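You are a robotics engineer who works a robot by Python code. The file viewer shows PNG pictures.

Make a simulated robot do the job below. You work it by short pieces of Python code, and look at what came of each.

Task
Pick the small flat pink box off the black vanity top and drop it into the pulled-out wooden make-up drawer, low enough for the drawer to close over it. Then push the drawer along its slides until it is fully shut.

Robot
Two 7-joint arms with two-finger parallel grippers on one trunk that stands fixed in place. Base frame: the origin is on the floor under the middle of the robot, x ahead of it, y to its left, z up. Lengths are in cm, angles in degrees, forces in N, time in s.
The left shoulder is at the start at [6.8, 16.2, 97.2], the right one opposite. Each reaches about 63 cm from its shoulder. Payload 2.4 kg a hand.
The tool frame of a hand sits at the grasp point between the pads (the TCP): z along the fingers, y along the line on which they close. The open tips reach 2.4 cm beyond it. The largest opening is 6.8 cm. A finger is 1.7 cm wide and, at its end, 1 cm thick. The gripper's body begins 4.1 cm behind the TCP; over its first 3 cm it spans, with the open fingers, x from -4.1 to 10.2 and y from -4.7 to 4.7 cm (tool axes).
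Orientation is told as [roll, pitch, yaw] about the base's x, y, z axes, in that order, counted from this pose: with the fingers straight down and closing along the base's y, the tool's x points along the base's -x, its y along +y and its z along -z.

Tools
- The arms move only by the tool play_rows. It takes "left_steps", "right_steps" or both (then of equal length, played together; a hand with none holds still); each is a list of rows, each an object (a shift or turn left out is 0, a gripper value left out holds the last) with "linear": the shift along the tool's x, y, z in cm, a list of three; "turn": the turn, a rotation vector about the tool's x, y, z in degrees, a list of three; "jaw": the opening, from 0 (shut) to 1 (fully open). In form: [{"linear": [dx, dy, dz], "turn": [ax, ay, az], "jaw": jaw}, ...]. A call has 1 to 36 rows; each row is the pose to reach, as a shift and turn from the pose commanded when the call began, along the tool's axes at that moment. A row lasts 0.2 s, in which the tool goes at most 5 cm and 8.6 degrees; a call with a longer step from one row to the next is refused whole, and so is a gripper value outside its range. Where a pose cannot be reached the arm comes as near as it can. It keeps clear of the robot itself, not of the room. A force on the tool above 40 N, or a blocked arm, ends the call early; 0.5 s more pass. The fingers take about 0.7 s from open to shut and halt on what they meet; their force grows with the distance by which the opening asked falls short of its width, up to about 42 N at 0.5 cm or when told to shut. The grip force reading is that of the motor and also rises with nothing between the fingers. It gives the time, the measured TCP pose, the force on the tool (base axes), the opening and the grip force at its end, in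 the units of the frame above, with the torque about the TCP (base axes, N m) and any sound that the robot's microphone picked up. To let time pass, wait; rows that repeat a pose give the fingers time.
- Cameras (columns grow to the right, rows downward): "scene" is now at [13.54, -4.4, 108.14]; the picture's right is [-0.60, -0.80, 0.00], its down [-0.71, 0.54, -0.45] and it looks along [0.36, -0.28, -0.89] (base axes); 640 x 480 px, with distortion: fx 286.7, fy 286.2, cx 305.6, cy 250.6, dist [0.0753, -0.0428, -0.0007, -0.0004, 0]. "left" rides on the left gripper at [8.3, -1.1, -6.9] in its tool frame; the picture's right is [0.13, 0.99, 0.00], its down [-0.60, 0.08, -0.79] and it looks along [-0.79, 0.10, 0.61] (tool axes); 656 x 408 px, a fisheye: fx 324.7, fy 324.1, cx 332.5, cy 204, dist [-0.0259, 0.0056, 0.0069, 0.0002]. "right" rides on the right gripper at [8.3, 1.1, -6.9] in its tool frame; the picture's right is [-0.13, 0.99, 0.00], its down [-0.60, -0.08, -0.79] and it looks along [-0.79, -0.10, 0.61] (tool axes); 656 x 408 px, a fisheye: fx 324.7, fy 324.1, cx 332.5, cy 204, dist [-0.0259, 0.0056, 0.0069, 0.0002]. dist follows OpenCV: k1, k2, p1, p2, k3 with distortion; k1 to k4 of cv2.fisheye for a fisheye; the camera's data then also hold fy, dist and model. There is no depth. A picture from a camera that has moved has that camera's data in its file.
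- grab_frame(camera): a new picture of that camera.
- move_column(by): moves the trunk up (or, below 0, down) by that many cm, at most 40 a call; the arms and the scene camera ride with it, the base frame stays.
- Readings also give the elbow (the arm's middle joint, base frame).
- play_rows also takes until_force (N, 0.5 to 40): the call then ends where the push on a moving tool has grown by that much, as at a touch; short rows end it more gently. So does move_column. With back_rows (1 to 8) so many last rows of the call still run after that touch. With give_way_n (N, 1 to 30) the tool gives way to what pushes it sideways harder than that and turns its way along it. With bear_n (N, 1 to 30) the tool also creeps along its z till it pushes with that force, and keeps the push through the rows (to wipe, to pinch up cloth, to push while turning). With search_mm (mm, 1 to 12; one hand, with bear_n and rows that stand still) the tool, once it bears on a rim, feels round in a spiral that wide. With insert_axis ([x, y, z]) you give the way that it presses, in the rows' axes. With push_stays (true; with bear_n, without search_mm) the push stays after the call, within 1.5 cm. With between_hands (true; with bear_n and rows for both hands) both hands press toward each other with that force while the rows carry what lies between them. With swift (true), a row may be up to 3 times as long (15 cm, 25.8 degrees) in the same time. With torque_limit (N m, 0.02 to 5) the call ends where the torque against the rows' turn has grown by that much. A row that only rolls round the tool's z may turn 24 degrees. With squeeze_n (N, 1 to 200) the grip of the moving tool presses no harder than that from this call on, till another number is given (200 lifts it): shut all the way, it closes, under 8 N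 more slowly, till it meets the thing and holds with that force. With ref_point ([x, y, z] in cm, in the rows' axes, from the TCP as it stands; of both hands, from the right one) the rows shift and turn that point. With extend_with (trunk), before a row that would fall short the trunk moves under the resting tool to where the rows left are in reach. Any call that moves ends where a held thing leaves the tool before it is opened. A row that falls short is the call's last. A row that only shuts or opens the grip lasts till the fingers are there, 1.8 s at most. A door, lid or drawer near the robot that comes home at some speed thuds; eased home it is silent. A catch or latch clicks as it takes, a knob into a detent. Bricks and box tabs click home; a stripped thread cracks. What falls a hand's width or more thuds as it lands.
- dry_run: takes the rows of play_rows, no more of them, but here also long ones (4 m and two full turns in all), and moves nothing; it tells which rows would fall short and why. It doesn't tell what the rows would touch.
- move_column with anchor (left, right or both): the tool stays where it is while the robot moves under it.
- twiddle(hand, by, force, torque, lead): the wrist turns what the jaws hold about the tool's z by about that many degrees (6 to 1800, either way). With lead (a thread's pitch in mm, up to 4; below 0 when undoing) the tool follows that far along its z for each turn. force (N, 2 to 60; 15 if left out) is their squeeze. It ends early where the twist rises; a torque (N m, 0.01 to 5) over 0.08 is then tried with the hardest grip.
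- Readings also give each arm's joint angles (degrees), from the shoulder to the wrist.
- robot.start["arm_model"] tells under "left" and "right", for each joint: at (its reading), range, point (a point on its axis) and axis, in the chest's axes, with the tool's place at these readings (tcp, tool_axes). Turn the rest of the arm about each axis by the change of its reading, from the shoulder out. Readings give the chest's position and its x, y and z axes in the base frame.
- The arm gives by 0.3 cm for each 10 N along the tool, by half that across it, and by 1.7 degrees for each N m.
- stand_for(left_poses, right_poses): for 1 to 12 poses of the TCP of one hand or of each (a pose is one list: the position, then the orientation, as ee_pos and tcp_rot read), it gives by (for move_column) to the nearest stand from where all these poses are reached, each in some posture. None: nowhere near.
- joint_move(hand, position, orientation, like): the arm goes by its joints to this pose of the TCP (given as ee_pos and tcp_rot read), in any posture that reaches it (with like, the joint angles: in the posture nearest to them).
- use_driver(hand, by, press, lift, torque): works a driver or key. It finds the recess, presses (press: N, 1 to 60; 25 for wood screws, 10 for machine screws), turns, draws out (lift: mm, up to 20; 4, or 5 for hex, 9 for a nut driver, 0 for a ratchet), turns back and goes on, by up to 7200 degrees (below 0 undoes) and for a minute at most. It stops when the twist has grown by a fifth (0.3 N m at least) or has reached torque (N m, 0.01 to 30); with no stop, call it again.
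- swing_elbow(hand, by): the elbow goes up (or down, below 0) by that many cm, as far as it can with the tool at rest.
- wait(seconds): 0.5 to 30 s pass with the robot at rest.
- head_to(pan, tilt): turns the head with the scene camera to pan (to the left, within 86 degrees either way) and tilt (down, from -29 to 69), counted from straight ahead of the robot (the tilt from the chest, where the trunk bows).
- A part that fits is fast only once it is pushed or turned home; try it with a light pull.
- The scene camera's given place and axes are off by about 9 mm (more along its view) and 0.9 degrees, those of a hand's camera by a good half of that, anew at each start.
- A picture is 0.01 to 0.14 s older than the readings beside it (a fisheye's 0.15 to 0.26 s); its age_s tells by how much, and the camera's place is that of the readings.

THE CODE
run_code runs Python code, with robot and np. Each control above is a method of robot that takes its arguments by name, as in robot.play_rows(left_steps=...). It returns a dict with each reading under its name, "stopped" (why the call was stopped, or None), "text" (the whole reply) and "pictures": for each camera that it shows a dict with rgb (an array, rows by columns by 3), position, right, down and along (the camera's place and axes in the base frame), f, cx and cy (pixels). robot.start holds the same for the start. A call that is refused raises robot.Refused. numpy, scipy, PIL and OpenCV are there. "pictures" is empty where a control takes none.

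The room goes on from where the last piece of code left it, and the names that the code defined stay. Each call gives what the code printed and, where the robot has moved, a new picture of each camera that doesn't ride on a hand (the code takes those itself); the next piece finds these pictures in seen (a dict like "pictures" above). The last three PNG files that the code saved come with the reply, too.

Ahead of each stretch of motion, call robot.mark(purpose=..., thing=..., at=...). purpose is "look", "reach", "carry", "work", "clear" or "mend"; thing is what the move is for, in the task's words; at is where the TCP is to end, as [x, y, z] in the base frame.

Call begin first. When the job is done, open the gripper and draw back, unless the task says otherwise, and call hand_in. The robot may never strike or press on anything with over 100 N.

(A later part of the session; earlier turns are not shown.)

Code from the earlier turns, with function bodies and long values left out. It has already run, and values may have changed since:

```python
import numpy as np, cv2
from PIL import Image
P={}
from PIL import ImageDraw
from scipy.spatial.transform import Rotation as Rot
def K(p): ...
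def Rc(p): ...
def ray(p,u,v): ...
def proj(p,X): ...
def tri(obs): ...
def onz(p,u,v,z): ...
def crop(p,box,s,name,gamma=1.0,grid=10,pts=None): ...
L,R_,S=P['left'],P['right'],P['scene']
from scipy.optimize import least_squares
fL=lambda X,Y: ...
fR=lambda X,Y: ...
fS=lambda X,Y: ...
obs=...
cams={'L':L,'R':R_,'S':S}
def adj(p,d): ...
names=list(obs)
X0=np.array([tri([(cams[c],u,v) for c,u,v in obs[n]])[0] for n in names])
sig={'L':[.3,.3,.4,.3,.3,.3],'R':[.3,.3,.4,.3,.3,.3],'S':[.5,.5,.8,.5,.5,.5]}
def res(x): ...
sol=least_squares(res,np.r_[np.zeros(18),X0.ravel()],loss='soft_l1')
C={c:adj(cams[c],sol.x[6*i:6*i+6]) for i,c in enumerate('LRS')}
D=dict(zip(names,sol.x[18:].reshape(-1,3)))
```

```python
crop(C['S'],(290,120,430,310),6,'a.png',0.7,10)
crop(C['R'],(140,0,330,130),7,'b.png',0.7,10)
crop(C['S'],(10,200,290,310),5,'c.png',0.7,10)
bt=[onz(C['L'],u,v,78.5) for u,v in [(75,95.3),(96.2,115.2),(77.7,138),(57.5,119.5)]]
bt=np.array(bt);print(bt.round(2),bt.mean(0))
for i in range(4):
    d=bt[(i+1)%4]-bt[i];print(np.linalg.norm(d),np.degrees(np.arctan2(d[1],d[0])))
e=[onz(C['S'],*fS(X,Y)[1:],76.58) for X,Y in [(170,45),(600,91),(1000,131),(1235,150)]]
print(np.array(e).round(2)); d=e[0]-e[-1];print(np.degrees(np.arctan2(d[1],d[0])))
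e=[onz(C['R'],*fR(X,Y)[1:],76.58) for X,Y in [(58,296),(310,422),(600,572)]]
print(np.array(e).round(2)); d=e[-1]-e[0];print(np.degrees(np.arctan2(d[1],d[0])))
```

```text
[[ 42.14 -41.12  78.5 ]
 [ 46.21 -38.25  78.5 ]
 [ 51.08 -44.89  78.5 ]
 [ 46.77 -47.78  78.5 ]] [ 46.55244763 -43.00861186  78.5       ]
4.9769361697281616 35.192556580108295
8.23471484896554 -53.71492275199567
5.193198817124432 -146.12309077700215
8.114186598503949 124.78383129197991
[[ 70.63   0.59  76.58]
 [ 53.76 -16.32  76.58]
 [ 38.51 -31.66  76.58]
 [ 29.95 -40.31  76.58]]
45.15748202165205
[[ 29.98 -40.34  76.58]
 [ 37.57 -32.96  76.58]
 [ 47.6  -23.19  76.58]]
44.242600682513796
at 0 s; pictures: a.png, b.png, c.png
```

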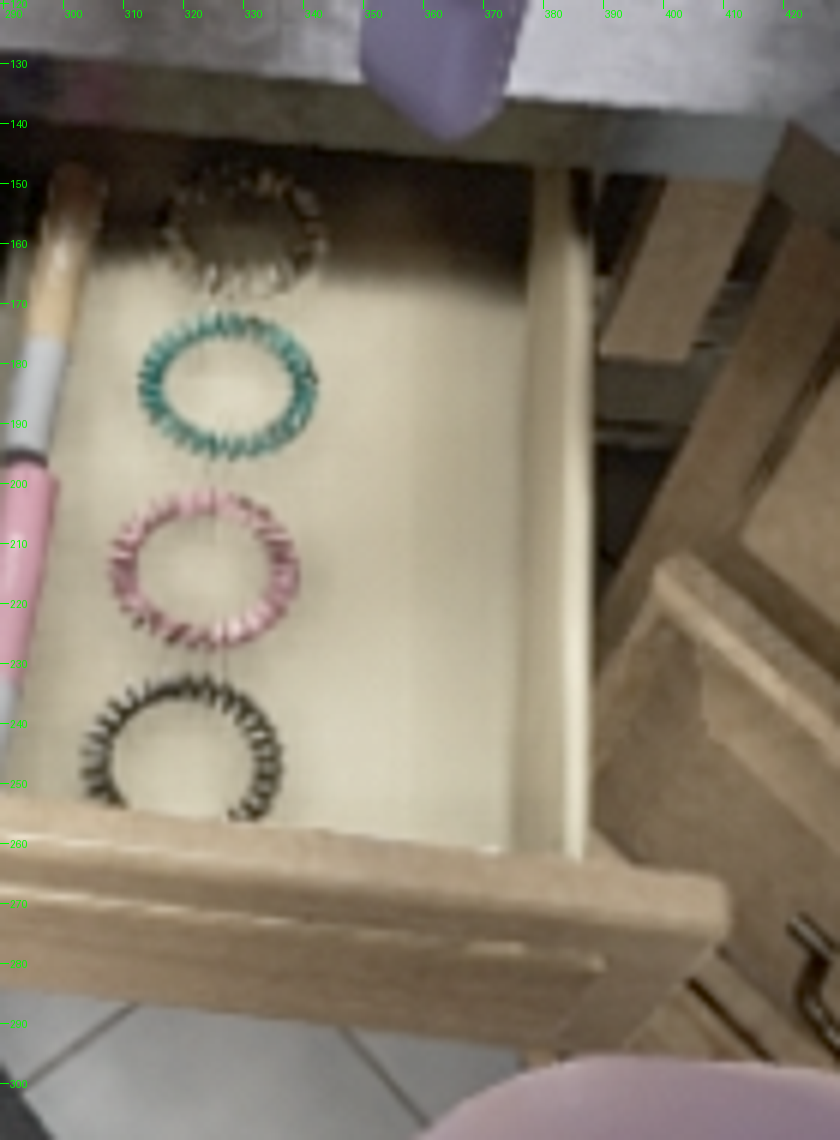

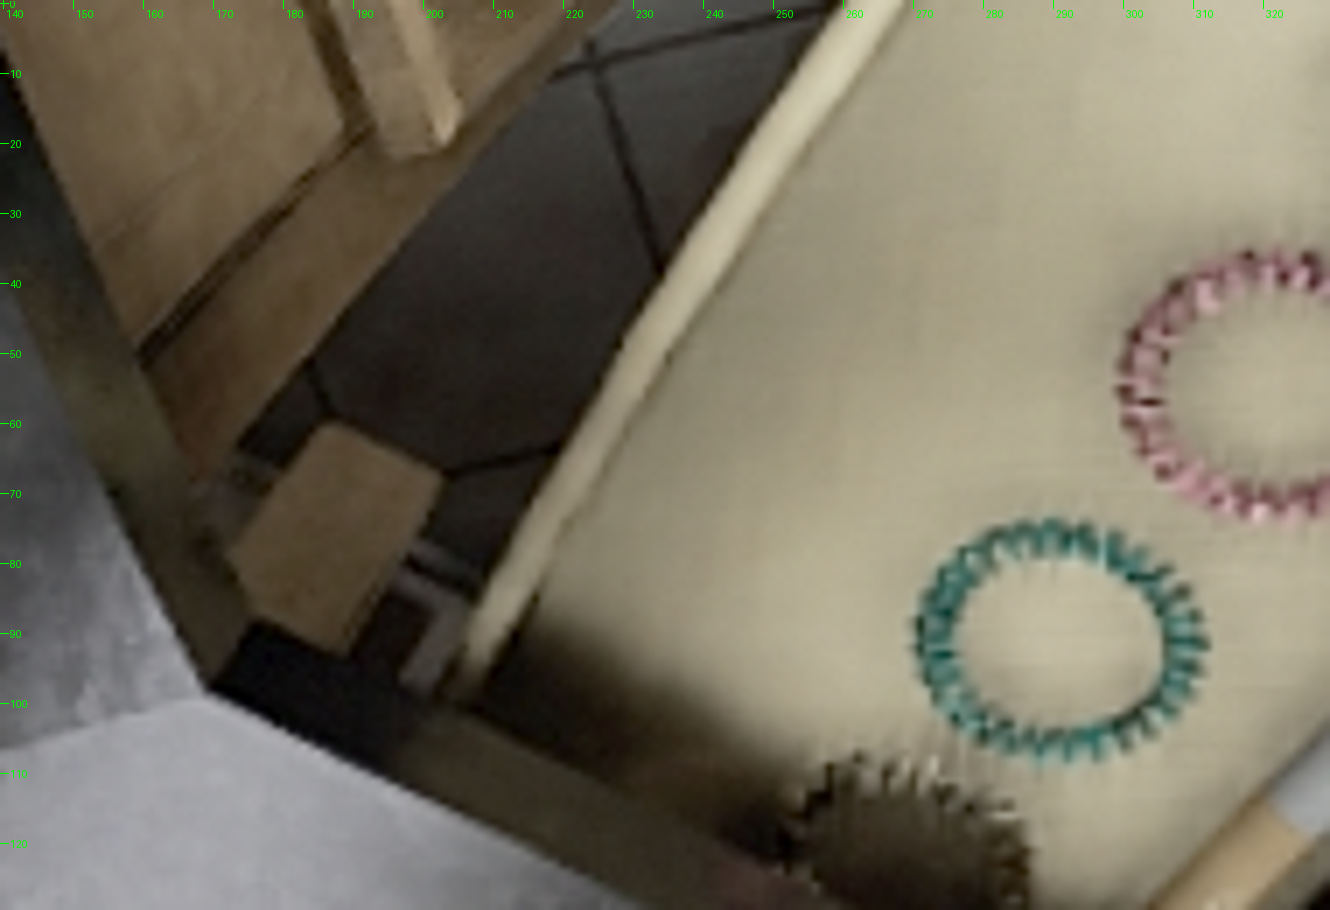

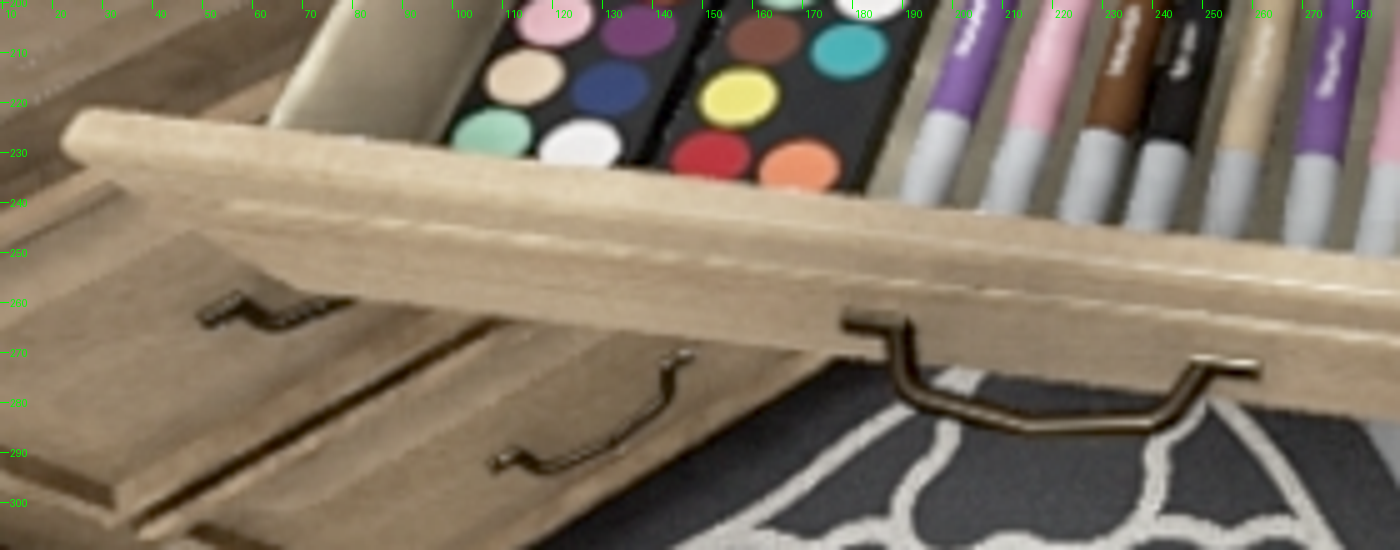

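```python
a=np.radians(-45.); U=np.array([np.cos(a),np.sin(a),0]); W=np.array([-np.sin(a),np.cos(a),0]); Z=np.array([0,0,1.])
B=np.stack([U,W,Z],1)
dc=lambda X:(np.array(X)@B).round(2)
bc=lambda u,w,z:B@np.array([u,w,z],float)
def onpl(p,u,v,n,c):
    o,d=ray(p,u,v);return o+d*(c-o@n)/(d@n)
for n in names: print(n,dc(D[n]))
print('box',dc(bt))
s,r_,l=C['S'],C['R'],C['L']
print('cams',dc(s['position']),dc(r_['position']),dc(l['position']))
print('right wall top S', [dc(onz(s,u,v,69.26)) for u,v in [(385.5,260),(386,220),(386,180)]])
print('right wall top R', [dc(onz(r_,u,v,69.26)) for u,v in [(259,0),(269,0),(228,50),(235,50),(206.5,90),(213,90)]])
print('right wall bottom S', [dc(onz(s,u,v,64.4)) for u,v in [(374,260),(376,220),(377,170)]])
print('ring right edges',[dc(onz(s,u,v,64.8)) for u,v in [(336.5,248),(339.3,215),(342.3,184),(344,159)]])
print('ring left edges',[dc(onz(s,u,v,64.8)) for u,v in [(303,246),(307.5,214),(312.3,183)]])
print('front left top',dc(tri([(l,*fL(1300,620)[1:]),(r_,*fR(1240,560)[1:]),(s,24,226)])[0]))
for uu in [30.6]:
    print('front inner top',[dc(onpl(s,u,v,U,uu)) for u,v in [(27,221),(150,234.5),(290,251.5),(409,265.5)]])
    print('front inner top R',[dc(onpl(r_,*fR(X,Y)[1:],U,uu)) for X,Y in [(1230,562),(755,0)]])
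    print('front inner top L',[dc(onpl(l,*fL(X,Y)[1:],U,uu)) for X,Y in [(1290,622),(735,0)]])
print('front bottom',[dc(onpl(s,u,v,U,28.8)) for u,v in [(68,257),(290,283),(380,294)]])
print('handle L foot',dc(tri([(s,178,263),(l,*fL(1045,187)[1:]),(r_,*fR(1083,277)[1:])])[0]))
print('handle R foot',dc(tri([(s,261,273),(r_,*fR(910,82)[1:])])[0]))
print('handle L bend',dc(tri([(s,192,278.5),(l,*fL(1045,105)[1:]),(r_,*fR(1084,215)[1:])])[0]))
print('handle R bend',dc(tri([(s,241,283.5),(r_,*fR(988,98)[1:])])[0]))
print('counter lower edge',[dc(onpl(s,u,v,U,49.65)) for u,v in [(380,147),(300,139.5)]])
print('stile',dc(tri([(s,389.5,178.5),(r_,203,67.5)])[0]),dc(tri([(s,403.5,179.5),(r_,185.5,59.5)])[0]))
print('TCPs',dc(robot.start['left_ee_pos']),dc(robot.start['right_ee_pos']))
print('bottle base',onz(r_,62,200,76.6),onz(s,490,35,76.6))
print('white box',onz(r_,43,187,76.6),onz(s,512,35,76.6),onz(s,575,70,76.6))
print('yellow',onz(r_,28,95,76.6),onz(s,545,107,76.6),tri([(r_,28,95),(s,545,107)]))
```

```text
teal ring [48.98  6.39 64.83]
pink ring [41.76  6.4  64.88]
black ring [35.09  6.4  64.78]
orangeF [33.69 32.48 65.75]
redF [33.7  35.57 65.76]
yellowF [36.29 35.51 65.75]
whiteF [33.49 40.   65.79]
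mintF [33.53 43.16 65.75]
beige [36.08 43.08 65.76]
pink [38.59 43.03 65.76]
yellowB [53.03 32.27 65.72]
tealB [52.97 35.35 65.71]
redB [50.52 32.24 65.7 ]
pinkB [47.97 32.15 65.74]
beigeB [53.08 40.08 65.73]
mintB [50.54 40.04 65.7 ]
wallL_front [30.67 47.05 69.26]
cornerR [49.72 -7.33 76.57]
b_nr_t [58.85  0.74 78.49]
b_nr_b [59.29  0.72 76.58]
b_fr_t [66.9  -0.75 78.48]
b_nl_t [59.74  5.63 78.5 ]
b_nl_b [60.05  5.59 76.58]
box [[58.87  0.73 78.5 ]
 [59.72  5.63 78.5 ]
 [67.86  4.38 78.5 ]
 [66.86 -0.71 78.5 ]]
cams [ 11.88   5.96 109.54] [ 26.12  -3.84 103.28] [ 16.96  10.13 112.93]
right wall top S [array([31.76, -3.93, 69.26]), array([39.09, -3.95, 69.26]), array([47.49, -3.85, 69.26])]
right wall top R [array([38.26, -4.21, 69.26]), array([37.7 , -3.31, 69.26]), array([45.52, -4.13, 69.26]), array([45.09, -3.4 , 69.26]), array([52.17, -4.02, 69.26]), array([51.71, -3.26, 69.26])]
right wall bottom S [array([33.9 , -3.18, 64.4 ]), array([42.14, -3.33, 64.4 ]), array([54.14, -3.2 , 64.4 ])]
ring right edges [array([35.17,  3.44, 64.8 ]), array([42.1 ,  3.49, 64.8 ]), array([49.38,  3.49, 64.8 ]), array([55.85,  3.64, 64.8 ])]
ring left edges [array([34.8,  9.3, 64.8]), array([41.55,  9.37, 64.8 ]), array([48.87,  9.35, 64.8 ])]
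front left top [29.08 49.62 72.28]
front inner top [array([30.6 , 51.77, 70.38]), array([30.6 , 32.17, 70.8 ]), array([30.6 , 10.68, 70.67]), array([30.6 , -6.95, 70.72])]
front inner top R [array([30.6 , 62.37, 64.7 ]), array([30.6 , 12.37, 54.61])]
front inner top L [array([30.6 , 52.24, 69.35]), array([30.6 , 14.91, 69.91])]
front bottom [array([28.8 , 51.17, 61.24]), array([28.8 , 10.82, 61.68]), array([28.8 , -4.85, 61.89])]
handle L foot [27.46 27.85 68.23]
handle R foot [27.62 14.87 67.74]
handle L bend [25.51 25.25 67.78]
handle R bend [25.59 17.61 67.78]
counter lower edge [array([49.65, -1.51, 74.46]), array([49.65, 11.75, 74.47])]
stile [53.88 -6.19 62.57] [54.36 -9.21 62.08]
TCPs [ 22.18  16.81 106.06] [32.68  1.23 96.49]
bottle base [ 42.84943638 -73.53531032  76.6       ] [ 40.95564124 -71.50722321  76.6       ]
white box [ 38.8138867  -75.58988224  76.6       ] [ 38.35804739 -75.0102353   76.6       ] [ 24.84402857 -74.94389597  76.6       ]
yellow [ 22.6735078 -61.1390363  76.6      ] [ 22.52526481 -61.52244545  76.6       ] (array([ 22.19691277, -59.00442676,  78.03683016]), [0.11, 0.11])
at 0 s; pictures: none, as the robot has not moved
```

```python
R0=np.diag([-1.,1,-1])
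def e2R(e): return Rot.from_euler('xyz',e,degrees=True).as_matrix()@R0
def R2e(M): return Rot.from_matrix(M@R0.T).as_euler('xyz',degrees=True)
def ori(yaw,tilt,roll=0): return e2R([0,-tilt,yaw])@Rot.from_euler('z',roll,degrees=True).as_matrix()
def rel(p0,M0,p,M,jaw=None):
    r={'linear':(M0.T@(np.array(p)-p0)).tolist(),'turn':np.degrees(Rot.from_matrix(M0.T@M).as_rotvec()).tolist()}
    if jaw is not None: r['jaw']=float(jaw)
    return r
st=robot.start
pR,MR=np.array(st['right_ee_pos']),e2R(st['right_tcp_rot'])
pL,ML=np.array(st['left_ee_pos']),e2R(st['left_tcp_rot'])
print(ori(-45,20)[:,2])
for t in [0,5,10,15,20]:
    g=[46.55,-43.0,79.6]; 
    poses=[list(np.array([46.55,-43,77.2])-2.4*ori(-54.5,t)[:,2]+[0,0,dz])+[0,-t,-54.5] for dz in (0,6)]+[list(bc(43,1,67.8))+[0,-t,-45]]
    print(t,robot.stand_for(right_poses=poses)['text'])
for t in [40,50,60,70]:
    poses=[list(bc(u,21.4,68)-2.4*ori(-45,t)[:,2])+[0,-t,-45] for u in (22,35,50,53)]
    print('L',t,robot.stand_for(left_poses=poses)['text'])
    print('R',t,robot.stand_for(right_poses=poses)['text'])
```

```text
[ 0.24184476 -0.24184476 -0.93969262]
0 by: None
5 by: None
10 by: None
15 by: -10.0
20 by: -10.0
L 40 by: None
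R 40 by: 0.0
L 50 by: None
R 50 by: 0.0
L 60 by: None
R 60 by: 0.0
L 70 by: None
R 70 by: None
at 0 s; pictures: scene
```

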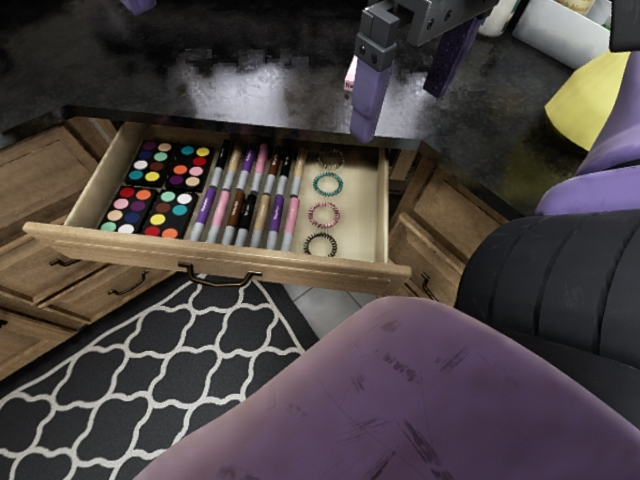

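```python
bx=np.array([np.cos(np.radians(-54.5)),np.sin(np.radians(-54.5)),0])
for off in [0,-1.0,-2.0]:
  for t in [10,14,18,22,26]:
    M=ori(-54.5,t); p=np.array([46.55,-43,77.2])+off*bx-2.4*M[:,2]
    r=robot.dry_run(right_steps=[rel(pR,MR,p-5*M[:,2],M),rel(pR,MR,p,M)])
    print(off,t,r['text'])
print(r.keys())
```

```text
0 10 every row is in reach
0 14 every row is in reach
0 18 every row is in reach
0 22 every row is in reach
0 26 every row is in reach
-1.0 10 every row is in reach
-1.0 14 every row is in reach
-1.0 18 every row is in reach
-1.0 22 every row is in reach
-1.0 26 every row is in reach
-2.0 10 every row is in reach
-2.0 14 every row is in reach
-2.0 18 every row is in reach
-2.0 22 every row is in reach
-2.0 26 every row is in reach
dict_keys(['stopped', 'text', 'every row is in reach', 'pictures'])
at 0 s; pictures: scene
```

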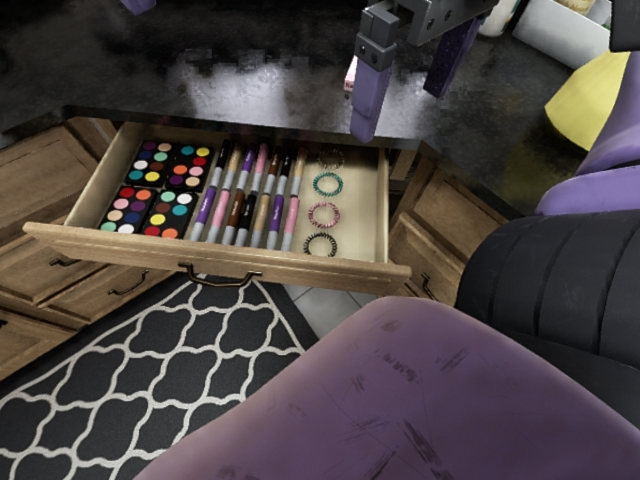

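```python
AM=st['arm_model']['right']
def fk(q,rd=st):
    cp=np.array(rd['chest position']); cA=np.array(rd['chest axes']).T
    T=np.eye(4);pts=[]
    for i in range(7):
        pt=np.array(AM['point'][i]);ax=np.array(AM['axis'][i]);ax=ax/np.linalg.norm(ax)
        pts.append((T@np.r_[pt,1])[:3])
        Rm=Rot.from_rotvec(ax*np.radians(q[i]-AM['at'][i])).as_matrix()
        Ti=np.eye(4);Ti[:3,:3]=Rm;Ti[:3,3]=pt-Rm@pt;T=T@Ti
    tcp=(T@np.r_[AM['tcp'],1])[:3]; M=T[:3,:3]@np.array(AM['tool_axes']).T
    return cp+cA@tcp,cA@M,np.array([cp+cA@x for x in pts])
print(fk(st['right_joint angles']))
rng=np.array(AM['range'])
def ik(p,M,q0,rd=st):
    q0=np.clip(np.array(q0,float),rng[:,0]+.01,rng[:,1]-.01)
    def f(q):
        a,b,_=fk(q,rd);return np.r_[a-p,np.degrees(Rot.from_matrix(b.T@M).as_rotvec())*.3,(q-q0)*.003]
    s=least_squares(f,q0,bounds=(rng[:,0],rng[:,1]));return s.x,np.linalg.norm(s.fun[:6])
t=12
Mg=ori(-54.5,t); pg=np.array([46.55,-43,77.2])-2.4*Mg[:,2]
Mp=ori(-45,t); pp=bc(43.5,1,65.4)-2.4*Mp[:,2]
for yaw,tl in [(-45,50),(-25,50),(-45,40)]:
    Mq=ori(yaw,tl)
    way=[(pg+[0,0,6],Mg),(pg,Mg),(pg+[0,0,4],Mg),(pp+[0,0,16],Mp),(pp,Mp),(pp+[0,0,12],Mp),(bc(21,21.4,76)-2.4*Mq[:,2],Mq),(bc(21,21.4,68)-2.4*Mq[:,2],Mq),(bc(36,21.4,68)-2.4*Mq[:,2],Mq),(bc(53,21.4,68)-2.4*Mq[:,2],Mq)]
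    print(yaw,tl,robot.dry_run(right_steps=[rel(pR,MR,p,M) for p,M in way])['text'])
    q=st['right_joint angles']
    for p,M in way:
        q,e=ik(p,M,q);_,_,pts=fk(q);print(p.round(1),q.round(0),round(e,2),'elbow',pts[3].round(0),'wrist',pts[5].round(0),'cam',(p+M@[8.3,1.1,-6.9]).round(0))
```

```text
(array([ 23.66712314, -22.06587819,  96.72302481]), array([[-1.00002587e+00, -1.51653157e-03,  3.59843786e-03],
       [-1.49087232e-03,  1.00000712e+00, -8.27609432e-04],
       [-3.60009787e-03, -8.58833027e-04, -1.00003463e+00]]), array([[  6.865384  , -10.089673  ,  97.195507  ],
       [  6.86614564, -16.209692  ,  97.19367964],
       [  8.36500693, -23.15099609,  98.22579286],
       [ 13.64492653, -38.6965459 , 102.43752767],
       [ 17.90532698, -34.38282334, 106.91886739],
       [ 23.61091433, -22.0519009 , 113.32488626],
       [ 23.62907076, -22.05664536, 107.8216593 ]]))
-45 50 right hand would fall short: row 7 (row 7: joint 4 at its end (1 is at the shoulder); short by 22.5 cm and 27.0 degrees; another posture of the arm reaches the last pose; with extend_with the robot looks for a place from which the rows are in reach)
[ 46.3 -42.6  85.5] [ 114.   54. -104.   46.   89.  -85.   46.] 0.01 elbow [ 23. -34. 100.] wrist [ 44. -40. 102.] cam [ 42. -34.  91.]
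[ 46.3 -42.6  79.5] [ 106.   55. -105.   48.   90.  -76.   48.] 0.0 elbow [ 23. -34.  98.] wrist [ 44. -40.  96.] cam [ 42. -34.  85.]
[ 46.3 -42.6  83.5] [ 112.   54. -104.   47.   90.  -82.   47.] 0.0 elbow [ 23. -34.  99.] wrist [ 44. -40. 100.] cam [ 42. -34.  89.]
[ 31.1 -29.7  83.7] [117.  87. -99. 129.  83. -94.  86.] 0.0 elbow [ 11. -40.  98.] wrist [ 29. -27. 100.] cam [ 25. -22.  89.]
[ 31.1 -29.7  67.7] [  93.   79. -115.  119.   57.  -63.   97.] 0.0 elbow [ 14. -39.  95.] wrist [ 29. -27.  84.] cam [ 25. -22.  73.]
[ 31.1 -29.7  79.7] [ 108.   88. -101.  129.   76.  -87.   87.] 0.0 elbow [ 10. -40.  97.] wrist [ 29. -27.  96.] cam [ 25. -22.  85.]
[28.7  1.6 77.5] [ 105.  -16. -114.  109.   77. -115.  170.] 0.01 elbow [29. -7. 98.] wrist [20. 11. 88.] cam [22. 10. 76.]
[28.7  1.6 69.5] [  93.  -20. -127.   98.   68. -107.  171.] 0.0 elbow [28. -6. 93.] wrist [20. 11. 80.] cam [22. 10. 68.]
[39.3 -9.  69.5] [ 104.    2. -137.  102.   57.  -89.  158.] 0.0 elbow [ 31. -15.  96.] wrist [30. -0. 80.] cam [33. -1. 68.]
[ 51.3 -21.   69.5] [ 104.   16. -144.   76.   52.  -62.  133.] 0.0 elbow [ 30. -22.  96.] wrist [ 42. -12.  80.] cam [ 45. -13.  68.]
-25 50 right hand would fall short: row 7, 8, 9 (row 7: joint 4 at its end (1 is at the shoulder); short by 23.5 cm and 33.0 degrees; another posture of the arm reaches the last pose; with extend_with the robot looks for a place from which the rows are in reach)
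[ 46.3 -42.6  85.5] [ 114.   54. -104.   46.   89.  -85.   46.] 0.01 elbow [ 23. -34. 100.] wrist [ 44. -40. 102.] cam [ 42. -34.  91.]
[ 46.3 -42.6  79.5] [ 106.   55. -105.   48.   90.  -76.   48.] 0.0 elbow [ 23. -34.  98.] wrist [ 44. -40.  96.] cam [ 42. -34.  85.]
[ 46.3 -42.6  83.5] [ 112.   54. -104.   47.   90.  -82.   47.] 0.0 elbow [ 23. -34.  99.] wrist [ 44. -40. 100.] cam [ 42. -34.  89.]
[ 31.1 -29.7  83.7] [117.  87. -99. 129.  83. -94.  86.] 0.0 elbow [ 11. -40.  98.] wrist [ 29. -27. 100.] cam [ 25. -22.  89.]
[ 31.1 -29.7  67.7] [  93.   79. -115.  119.   57.  -63.   97.] 0.0 elbow [ 14. -39.  95.] wrist [ 29. -27.  84.] cam [ 25. -22.  73.]
[ 31.1 -29.7  79.7] [ 108.   88. -101.  129.   76.  -87.   87.] 0.0 elbow [ 10. -40.  97.] wrist [ 29. -27.  96.] cam [ 25. -22.  85.]
[28.3  1.1 77.5] [ 104.  -12. -115.  124.   63. -115.  162.] 0.01 elbow [30. -9. 97.] wrist [17.  6. 88.] cam [19.  7. 76.]
[28.3  1.1 69.5] [  93.  -16. -130.  112.   52. -108.  164.] 0.0 elbow [29. -8. 92.] wrist [17.  6. 80.] cam [19.  7. 68.]
[38.9 -9.5 69.5] [ 107.    8. -143.  115.   38.  -84.  154.] 0.0 elbow [ 31. -18.  97.] wrist [27. -4. 80.] cam [30. -4. 68.]
[ 50.9 -21.6  69.5] [ 108.   26. -147.   88.   31.  -52.  132.] 0.0 elbow [ 29. -25.  98.] wrist [ 39. -16.  80.] cam [ 42. -16.  68.]
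-45 40 every row is in reach
[ 46.3 -42.6  85.5] [ 114.   54. -104.   46.   89.  -85.   46.] 0.01 elbow [ 23. -34. 100.] wrist [ 44. -40. 102.] cam [ 42. -34.  91.]
[ 46.3 -42.6  79.5] [ 106.   55. -105.   48.   90.  -76.   48.] 0.0 elbow [ 23. -34.  98.] wrist [ 44. -40.  96.] cam [ 42. -34.  85.]
[ 46.3 -42.6  83.5] [ 112.   54. -104.   47.   90.  -82.   47.] 0.0 elbow [ 23. -34.  99.] wrist [ 44. -40. 100.] cam [ 42. -34.  89.]
[ 31.1 -29.7  83.7] [117.  87. -99. 129.  83. -94.  86.] 0.0 elbow [ 11. -40.  98.] wrist [ 29. -27. 100.] cam [ 25. -22.  89.]
[ 31.1 -29.7  67.7] [  93.   79. -115.  119.   57.  -63.   97.] 0.0 elbow [ 14. -39.  95.] wrist [ 29. -27.  84.] cam [ 25. -22.  73.]
[ 31.1 -29.7  79.7] [ 108.   88. -101.  129.   76.  -87.   87.] 0.0 elbow [ 10. -40.  97.] wrist [ 29. -27.  96.] cam [ 25. -22.  85.]
[28.9  1.4 77.8] [ 100.   -7. -106.  113.   73. -115.  165.] 0.01 elbow [ 30. -11.  96.] wrist [21.  9. 91.] cam [22. 10. 78.]
[28.9  1.4 69.8] [  91.  -10. -118.  104.   63. -106.  166.] 0.0 elbow [ 29. -10.  92.] wrist [21.  9. 83.] cam [22. 10. 70.]
[39.5 -9.2 69.8] [ 101.   14. -126.  104.   54.  -88.  147.] 0.0 elbow [ 31. -20.  95.] wrist [32. -2. 83.] cam [33. -1. 70.]
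[ 51.5 -21.3  69.8] [ 101.   25. -128.   74.   55.  -62.  116.] 0.0 elbow [ 29. -25.  95.] wrist [ 44. -14.  83.] cam [ 45. -13.  70.]
at 0 s; pictures: scene
```

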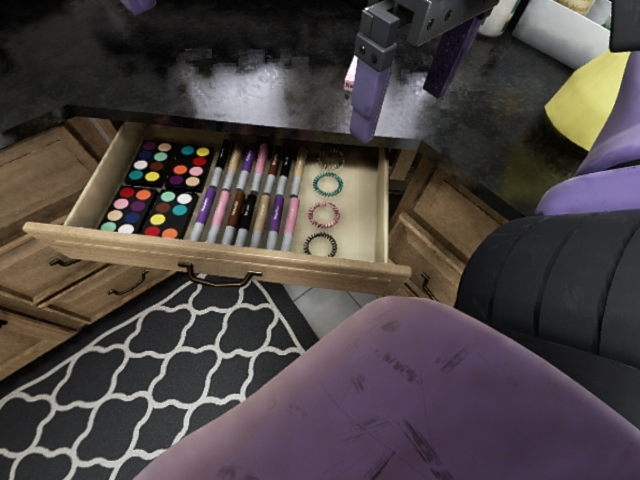

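```python
from scipy.spatial.transform import Slerp
from scipy.interpolate import PchipInterpolator
cmd={'right':(pR,MR),'left':(pL,ML)}
def path(hand,way,vl=3.5,va=7.0,nmin=3,n=None,start=None):
    p0,M0=start or cmd[hand]
    ps=np.array([p0]+[w[0] for w in way]);Ms=Rot.from_matrix([M0]+[w[1] for w in way])
    seg=[max(np.linalg.norm(ps[i+1]-ps[i])/vl,np.degrees((Ms[i].inv()*Ms[i+1]).magnitude())/va,1e-3) for i in range(len(way))]
    s=np.r_[0,np.cumsum(seg)]
    f=PchipInterpolator(s,ps@B);sl=Slerp(s,Ms)
    N=n or max(nmin,int(np.ceil(s[-1]+1.6)))
    while True:
        k=np.arange(N);v=np.minimum(1,np.minimum((k+1)/2.6,(N-k)/2.6));ss=np.minimum(np.cumsum(v)/v.sum()*s[-1],s[-1])
        out=[(B@f(x),sl(x).as_matrix()) for x in ss]
        pr=[(p0,M0)]+out
        ok=all(np.linalg.norm(b[0]-a[0])<4.9 and np.degrees(Rot.from_matrix(a[1].T@b[1]).magnitude())<8.4 for a,b in zip(pr,pr[1:]))
        if ok: return out
        N+=1
def rows(hand,poses,jaw=None):
    p0,M0=cmd[hand]
    js=jaw if isinstance(jaw,(list,np.ndarray)) else [jaw]*len(poses)
    return [rel(p0,M0,p,M,j) for (p,M),j in zip(poses,js)]
def play(hand,poses,jaw=None,**kw):
    global last
    r=robot.play_rows(**{hand+'_steps':rows(hand,poses,jaw)},**kw); last=r
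    cmd[hand]=poses[-1] if not r['stopped'] else (np.array(r[hand+'_ee_pos']),e2R(r[hand+'_tcp_rot']))
    print(r['text']);print('aim',poses[-1][0].round(2),R2e(poses[-1][1]).round(1));return r
def snap(c,name=None,g=0.8):
    p=robot.grab_frame(camera=c)['pictures'][c]
    if name: crop(p,(0,0,p['rgb'].shape[1],p['rgb'].shape[0]),2,name,g,50)
    return p
t=8
Mg=ori(-54.5,t); pg=np.array([46.55,-43,77.2])-2.4*Mg[:,2]
pre=pg-6.5*Mg[:,2]
ps=path('right',[(pre,Mg)])
dr=robot.dry_run(right_steps=rows('right',ps+[(pg,Mg),(pg+[0,0,4],Mg)]))['text'];print(len(ps),dr)
if dr.startswith('every'):
    robot.mark(purpose='reach',thing='small flat pink box',at=pre.tolist())
    play('right',ps,1.0)
    R1=snap('right','a.png');L1=snap('left');S1=snap('scene')
```

```text
11 every row is in reach
time_s: 3.5
left_ee_pos: [27.57, -3.81, 106.08]
left_tcp_rot: [0.1, 0.0, 0.0]
left_wrist_force: [0.5, 0.4, -0.2]
left_ft_torque: [0.0, 0.0, 0.02]
left_opening: 6.78
left_gripper_force: 0.0
left_joint angles: [137.3, 5.0, -68.2, 82.2, 125.9, -115.1, 92.6]
left_elbow: [25.4, 15.42, 112.15]
right_ee_pos: [45.86, -41.89, 86.24]
right_tcp_rot: [0.3, -8.0, -54.2]
right_wrist_force: [-0.8, 0.6, 0.2]
right_ft_torque: [-0.02, -0.04, 0.01]
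right_opening: 6.82
right_gripper_force: 0.1
right_joint angles: [112.7, 54.6, -95.7, 47.1, 86.6, -91.0, 46.1]
right_elbow: [22.63, -33.87, 100.11]
right joints allow a turn about the tool's z of: [120.0, -210.0]
trunk travel left (down, up): [-18.8, 66.1]
chest position: [5.3, -0.36, 97.47]
chest axes: [[0.9799, 0.0005, -0.1997], [0.0, 1.0, 0.0024], [0.1997, -0.0023, 0.9799]]
head pan, tilt: [-37.2, 62.8]
aim [ 45.83 -41.99  86.01] [  0.   -8.  -54.5]
at 4 s; pictures: scene, a.png
```

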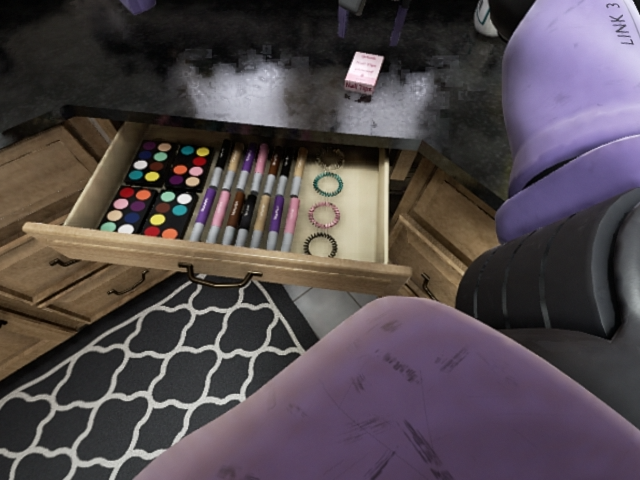

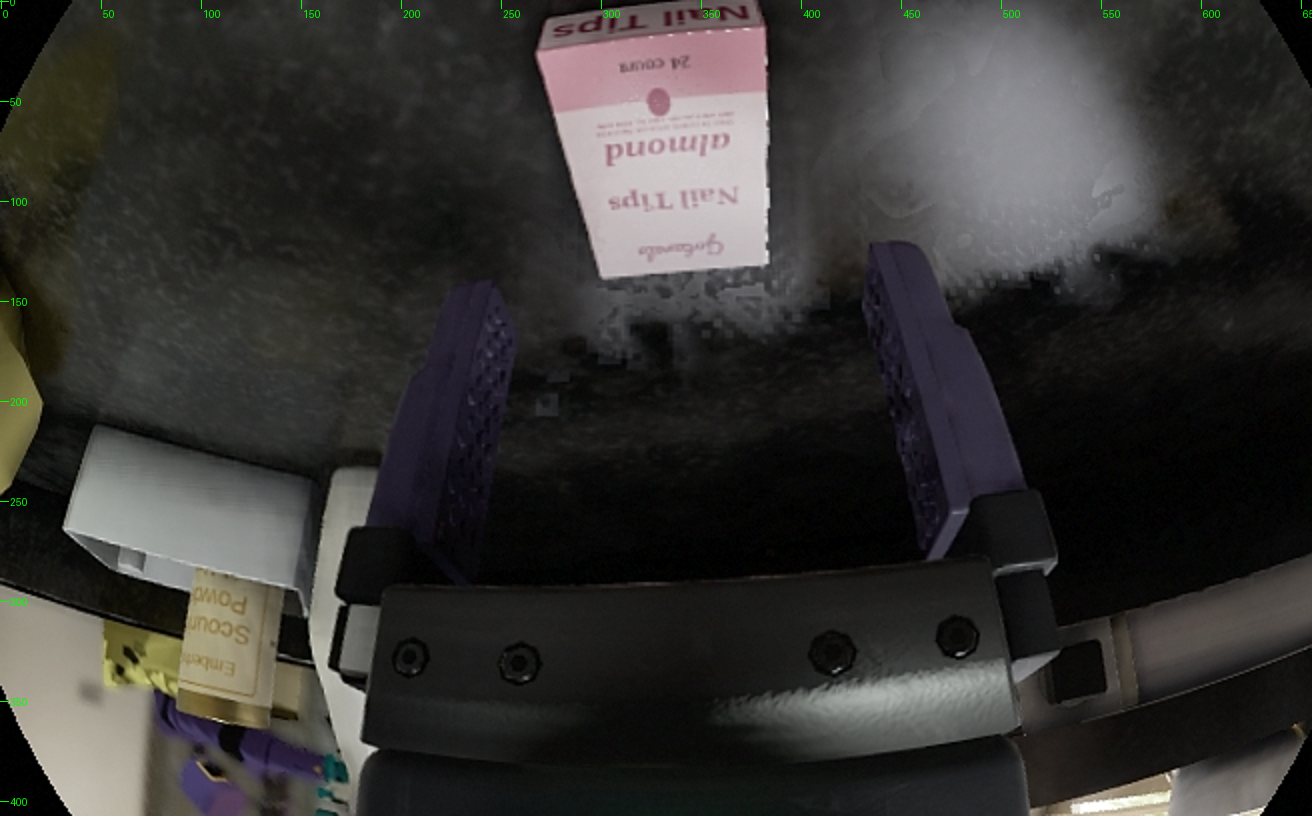

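```python
dR=sol.x[6:12];dL=sol.x[0:6];dS=sol.x[12:18]
crop(R1,(200,0,490,190),4,'a.png',0.7,20)
crop(S1,(325,0,425,110),8,'b.png',0.8,10)
cs=[(268,25.5),(382.5,12.5),(384,131.8),(300.3,139)]
for lab,r1 in (('raw',R1),('adj',adj(R1,dR))):
    print(lab,proj(r1,bt).round(1))
    lpts=[(75,95.3),(96.2,115.2),(77.7,138),(57.5,119.5)]
    T=[tri([(r1,*c),(C['L'],*lp)]) for c,lp in zip(cs,lpts)]
    for x in T: print(x[0].round(2),x[1])
    b2=np.array([onz(r1,*c,78.5) for c in cs]);print(b2.round(2),b2.mean(0).round(2))
    for i in range(4):
        d=b2[(i+1)%4]-b2[i];print(round(np.linalg.norm(d),2),round(np.degrees(np.arctan2(d[1],d[0])),1))
    pm,Mm=np.array(last['right_ee_pos']),e2R(last['right_tcp_rot'])
    print('tips',proj(r1,[pm+Mm@[x,y,2.4] for y in (-3.41,3.41) for x in(.6,-.6)]).round(1))
```

```text
raw [[263.1  23.2]
 [375.5   9.4]
 [381.6 131.2]
 [296.9 137.6]]
[ 42.38 -41.39  78.18] [0.07, 0.07]
[ 46.49 -38.35  78.34] [0.15, 0.15]
[ 51.18 -44.89  78.49] [0.08, 0.08]
[ 47.3  -48.57  77.83] [0.03, 0.03]
[[ 42.39 -41.14  78.5 ]
 [ 46.56 -38.22  78.5 ]
 [ 51.25 -44.86  78.5 ]
 [ 47.02 -47.81  78.5 ]] [ 46.8  -43.01  78.5 ]
5.09 35.0
8.12 -54.8
5.16 -145.1
8.11 124.7
tips [[243.7 148.8]
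 [252.8 169.5]
 [421.1 131.7]
 [419.2 154.6]]
adj [[260.1  23.4]
 [373.6   9.3]
 [380.1 132.2]
 [294.8 138.5]]
[ 42.48 -41.44  78.06] [0.12, 0.12]
[ 46.52 -38.33  78.34] [0.19, 0.19]
[ 50.93 -44.52  78.79] [0.11, 0.11]
[ 47.47 -48.75  77.61] [0.09, 0.09]
[[ 42.51 -41.08  78.5 ]
 [ 46.63 -38.18  78.5 ]
 [ 51.27 -44.74  78.5 ]
 [ 47.1  -47.68  78.5 ]] [ 46.88 -42.92  78.5 ]
5.04 35.1
8.03 -54.7
5.1 -144.9
8.03 124.8
tips [[239.9 150.5]
 [249.3 171.2]
 [419.2 133.3]
 [417.4 156.4]]
at 4 s; pictures: a.png, b.png
```

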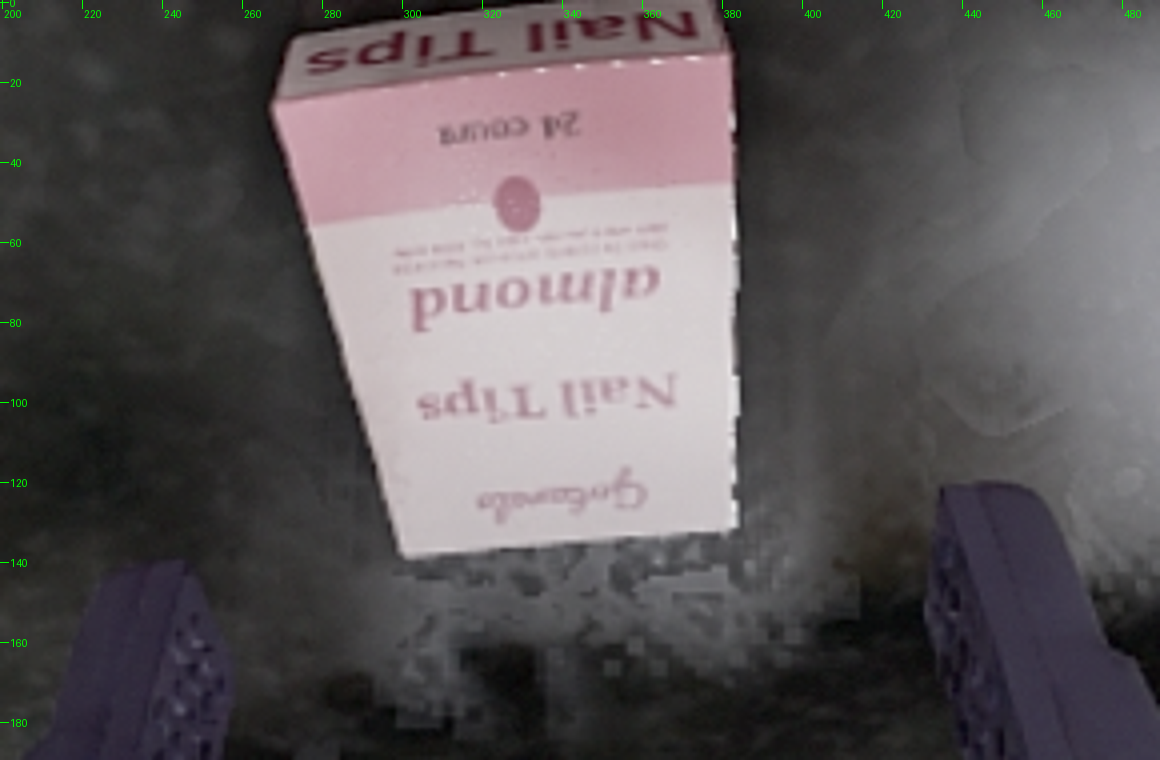

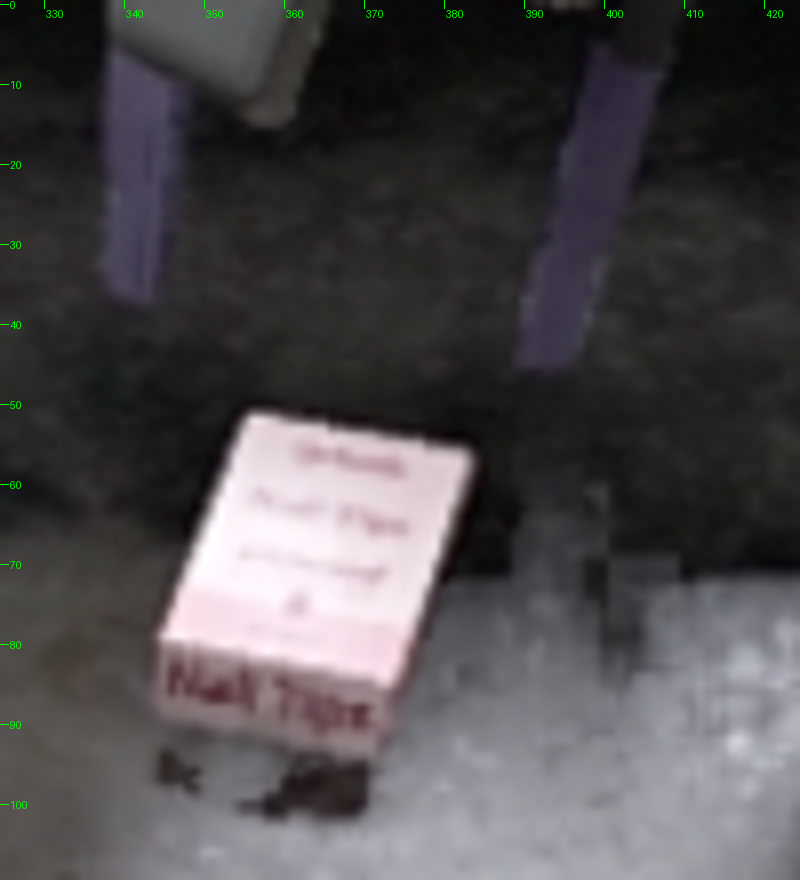

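```python
views={'L':(L,'L'),'R':(R_,'R'),'S':(S,'S'),'R1':(R1,'R'),'S1':(S1,'S')}
ob={k:list(v) for k,v in obs.items()}
ob['b_nr_t']+=[('R1',267.3,25.2),('S1',374,85.3)]
ob['b_nl_t']+=[('R1',382.2,12.8),('S1',344.2,79.2)]
ob['b_fr_t']+=[('R1',300,138.8),('S1',383.8,55.7)]
ob['b_fl_t']=[('R1',384.3,131.4),('S1',355.5,50.5),('L',77.7,138)]
ob['b_nr_b']+=[('R1',272,8.5),('S1',371.3,94.7)]
tool={'L':(pL,ML),'R':(pR,MR),'R1':(pm,Mm)}
tipobs=[('R','R',-1,246,139.5),('R','R',1,434,121),('L','L',-1,246,120.3),('L','L',1,434,141.7),('S1','R1',1,344,37.7),('S1','R1',-1,388.5,45.3)]
def BA(ob,views,tipobs,extra=None):
    nm=list(ob)
    X0=np.array([tri([(views[c][0],u,v) for c,u,v in ob[n]])[0] for n in nm])
    vs=list(views);nv=len(vs)
    def cam(x):
        return {v:adj(adj(views[v][0],x[6*'LRS'.index(views[v][1]):][:6]),x[20+6*i:][:6]) for i,v in enumerate(vs)}
    def res(x):
        cs=cam(x);X=x[20+6*nv:].reshape(-1,3);r=[];D=dict(zip(nm,X))
        for v in vs:
            it=[(D[n],(u,w)) for n in nm for c,u,w in ob[n] if c==v]
            if it: r+=list(((proj(cs[v],[a for a,b in it])-[b for a,b in it])/.5).ravel())
        for i,c in enumerate('LRS'): r+=list(x[6*i:6*i+6]/sig[c])
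        r+=list((x[20:20+6*nv].reshape(-1,6)/[.05,.05,.05,.1,.1,.1]).ravel())
        r+=[x[18]/.1,x[19]/.1]
        for v,tl,sg,u,w in tipobs:
            r+=list((proj(cs[v],tool[tl][0]+tool[tl][1]@[.8+x[18],3.4*sg,2.4+x[19]])[0]-[u,w])/1.0)
        zs=np.array([D[n][2] for n in nm[3:16]]); r+=list((zs-zs.mean())/0.15)
        zs=np.array([D[n][2] for n in ['b_nr_t','b_nl_t','b_fr_t','b_fl_t']]); r+=list((zs-zs.mean())/0.05)
        r+=[(D['b_nr_b'][2]-D['b_nl_b'][2])/.1,(D['b_nr_b'][2]-D['cornerR'][2])/.1]
        r+=list((D['b_nr_b']-D['b_nr_t'])[:2]/.05)+list((D['b_nl_b']-D['b_nl_t'])[:2]/.05)
        return np.array(r)
    s=least_squares(res,np.r_[np.zeros(20+6*nv),X0.ravel()],loss='soft_l1',max_nfev=60)
    print(s.cost,s.x[:18].reshape(3,6).round(2),s.x[18:20].round(2))
    return s.x,cam(s.x),dict(zip(nm,s.x[20+6*nv:].reshape(-1,3)))
x,C2,D2=BA(ob,views,tipobs)
for n in D2: print(n,D2[n].round(2),dc(D2[n]))
print(np.mean([D2[n] for n in ['b_nr_t','b_nl_t','b_fr_t','b_fl_t']],0))
for v,tl,sg,u,w in tipobs: print(v,(proj(C2[v],tool[tl][0]+tool[tl][1]@[.8+x[18],3.4*sg,2.4+x[19]])[0]-[u,w]).round(1))
for a_,b_ in [('b_nr_t','b_fr_t'),('b_nl_t','b_fl_t'),('b_nr_t','b_nl_t'),('b_fr_t','b_fl_t')]:
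    d=D2[b_]-D2[a_];print(np.linalg.norm(d).round(2),np.degrees(np.arctan2(d[1],d[0])).round(1))
```

```text
20.2572421553819 [[-0.29  0.03  0.66 -0.19 -0.45 -0.32]
 [-0.16 -0.18  0.51 -0.37 -0.07 -0.09]
 [ 0.54 -0.21 -1.11 -0.37  0.25  0.34]] [ 0.06 -0.03]
teal ring [ 39.31 -30.4   65.01] [49.3   6.3  65.01]
pink ring [ 34.23 -25.33  65.11] [42.11  6.3  65.11]
black ring [ 29.57 -20.66  64.98] [35.52  6.3  64.98]
orangeF [46.86 -1.45 65.99] [34.16 32.11 65.99]
redF [49.02  0.69 66.01] [34.17 35.15 66.01]
yellowF [50.79 -1.16 66.01] [36.73 35.09 66.01]
whiteF [51.96  3.93 66.05] [33.97 39.52 66.05]
mintF [54.2   6.1  66.02] [34.01 42.64 66.02]
beige [55.92  4.26 66.04] [36.53 42.56 66.04]
pink [57.64  2.47 66.04] [39.01 42.5  66.04]
yellowB [ 60.22 -15.14  66.  ] [53.29 31.88 66.  ]
tealB [ 62.34 -12.95  65.99] [53.23 34.92 65.99]
redB [ 58.45 -13.4   65.97] [50.8  31.85 65.97]
pinkB [ 56.6  -11.67  66.02] [48.28 31.77 66.02]
beigeB [65.72 -9.72 66.03] [53.35 39.6  66.03]
mintB [63.91 -7.98 65.99] [50.83 39.55 65.99]
wallL_front [54.85 10.77 69.54] [31.17 46.4  69.54]
cornerR [ 30.09 -40.39  76.76] [49.84 -7.29 76.76]
b_nr_t [ 42.38 -41.48  78.42] [59.3   0.63 78.42]
b_nr_b [ 42.38 -41.46  76.76] [59.29  0.65 76.76]
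b_fr_t [ 46.95 -48.1   78.44] [67.21 -0.81 78.44]
b_nl_t [ 46.5  -38.65  78.42] [60.21  5.55 78.42]
b_nl_b [ 46.48 -38.66  76.74] [60.2   5.53 76.74]
b_fl_t [ 51.13 -45.15  78.44] [68.08  4.22 78.44]
[ 46.73984991 -43.34857313  78.43022358]
R [ 0.1 -0.9]
R [-0.  0.]
L [0.5 0.8]
L [-0.5 -0.8]
S1 [ 0.9 -2.2]
S1 [ 1.  -2.1]
8.04 -55.4
7.98 -54.5
4.99 34.5
5.11 35.2
at 4 s; pictures: none, as the robot has not moved
```

```python
Mg=ori(-55,8); pg=np.array([46.72,-43.36,77.1])-2.4*Mg[:,2]
robot.mark(purpose='reach',thing='small flat pink box',at=pg.tolist())
r=play('right',path('right',[(pg,Mg)],vl=1.5),1.0,until_force=5)
R2=snap('right','a.png');tool['R2']=(np.array(r['right_ee_pos']),e2R(r['right_tcp_rot']))
S2=snap('scene');crop(S2,(315,10,425,110),8,'b.png',0.8,10)
print(proj(adj(R2,x[6:12]),[D2[n] for n in ['b_nr_t','b_nl_t','b_fr_t','b_fl_t','b_nr_b','b_nl_b']]).round(1))
```

```text
time_s: 7.3
left_ee_pos: [27.56, -3.82, 106.08]
left_tcp_rot: [0.1, 0.0, 0.0]
left_wrist_force: [-0.3, 0.8, 0.7]
left_ft_torque: [-0.01, -0.02, -0.01]
left_opening: 6.78
left_gripper_force: 0.0
left_joint angles: [137.3, 5.0, -68.2, 82.2, 125.9, -115.1, 92.6]
left_elbow: [25.4, 15.42, 112.15]
right_ee_pos: [46.39, -42.9, 79.64]
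right_tcp_rot: [0.2, -8.0, -54.7]
right_wrist_force: [-0.3, 0.4, -0.2]
right_ft_torque: [0.02, 0.03, 0.0]
right_opening: 6.82
right_gripper_force: 0.1
right_joint angles: [101.6, 52.1, -94.0, 39.7, 87.6, -81.5, 42.8]
right_elbow: [23.51, -33.42, 96.95]
right joints allow a turn about the tool's z of: [130.0, -210.0]
trunk travel left (down, up): [-18.8, 66.1]
chest position: [5.3, -0.37, 97.47]
chest axes: [[0.9798, 0.0005, -0.1997], [0.0, 1.0, 0.0024], [0.1997, -0.0024, 0.9798]]
head pan, tilt: [-37.2, 62.8]
aim [ 46.53 -43.09  79.48] [ -0.  -8. -55.]
[[232.8 101.1]
 [419.7  82. ]
 [295.  227.2]
 [404.4 219.1]
 [243.2  65.1]
 [407.2  47. ]]
at 7 s; pictures: scene, a.png, b.png
```

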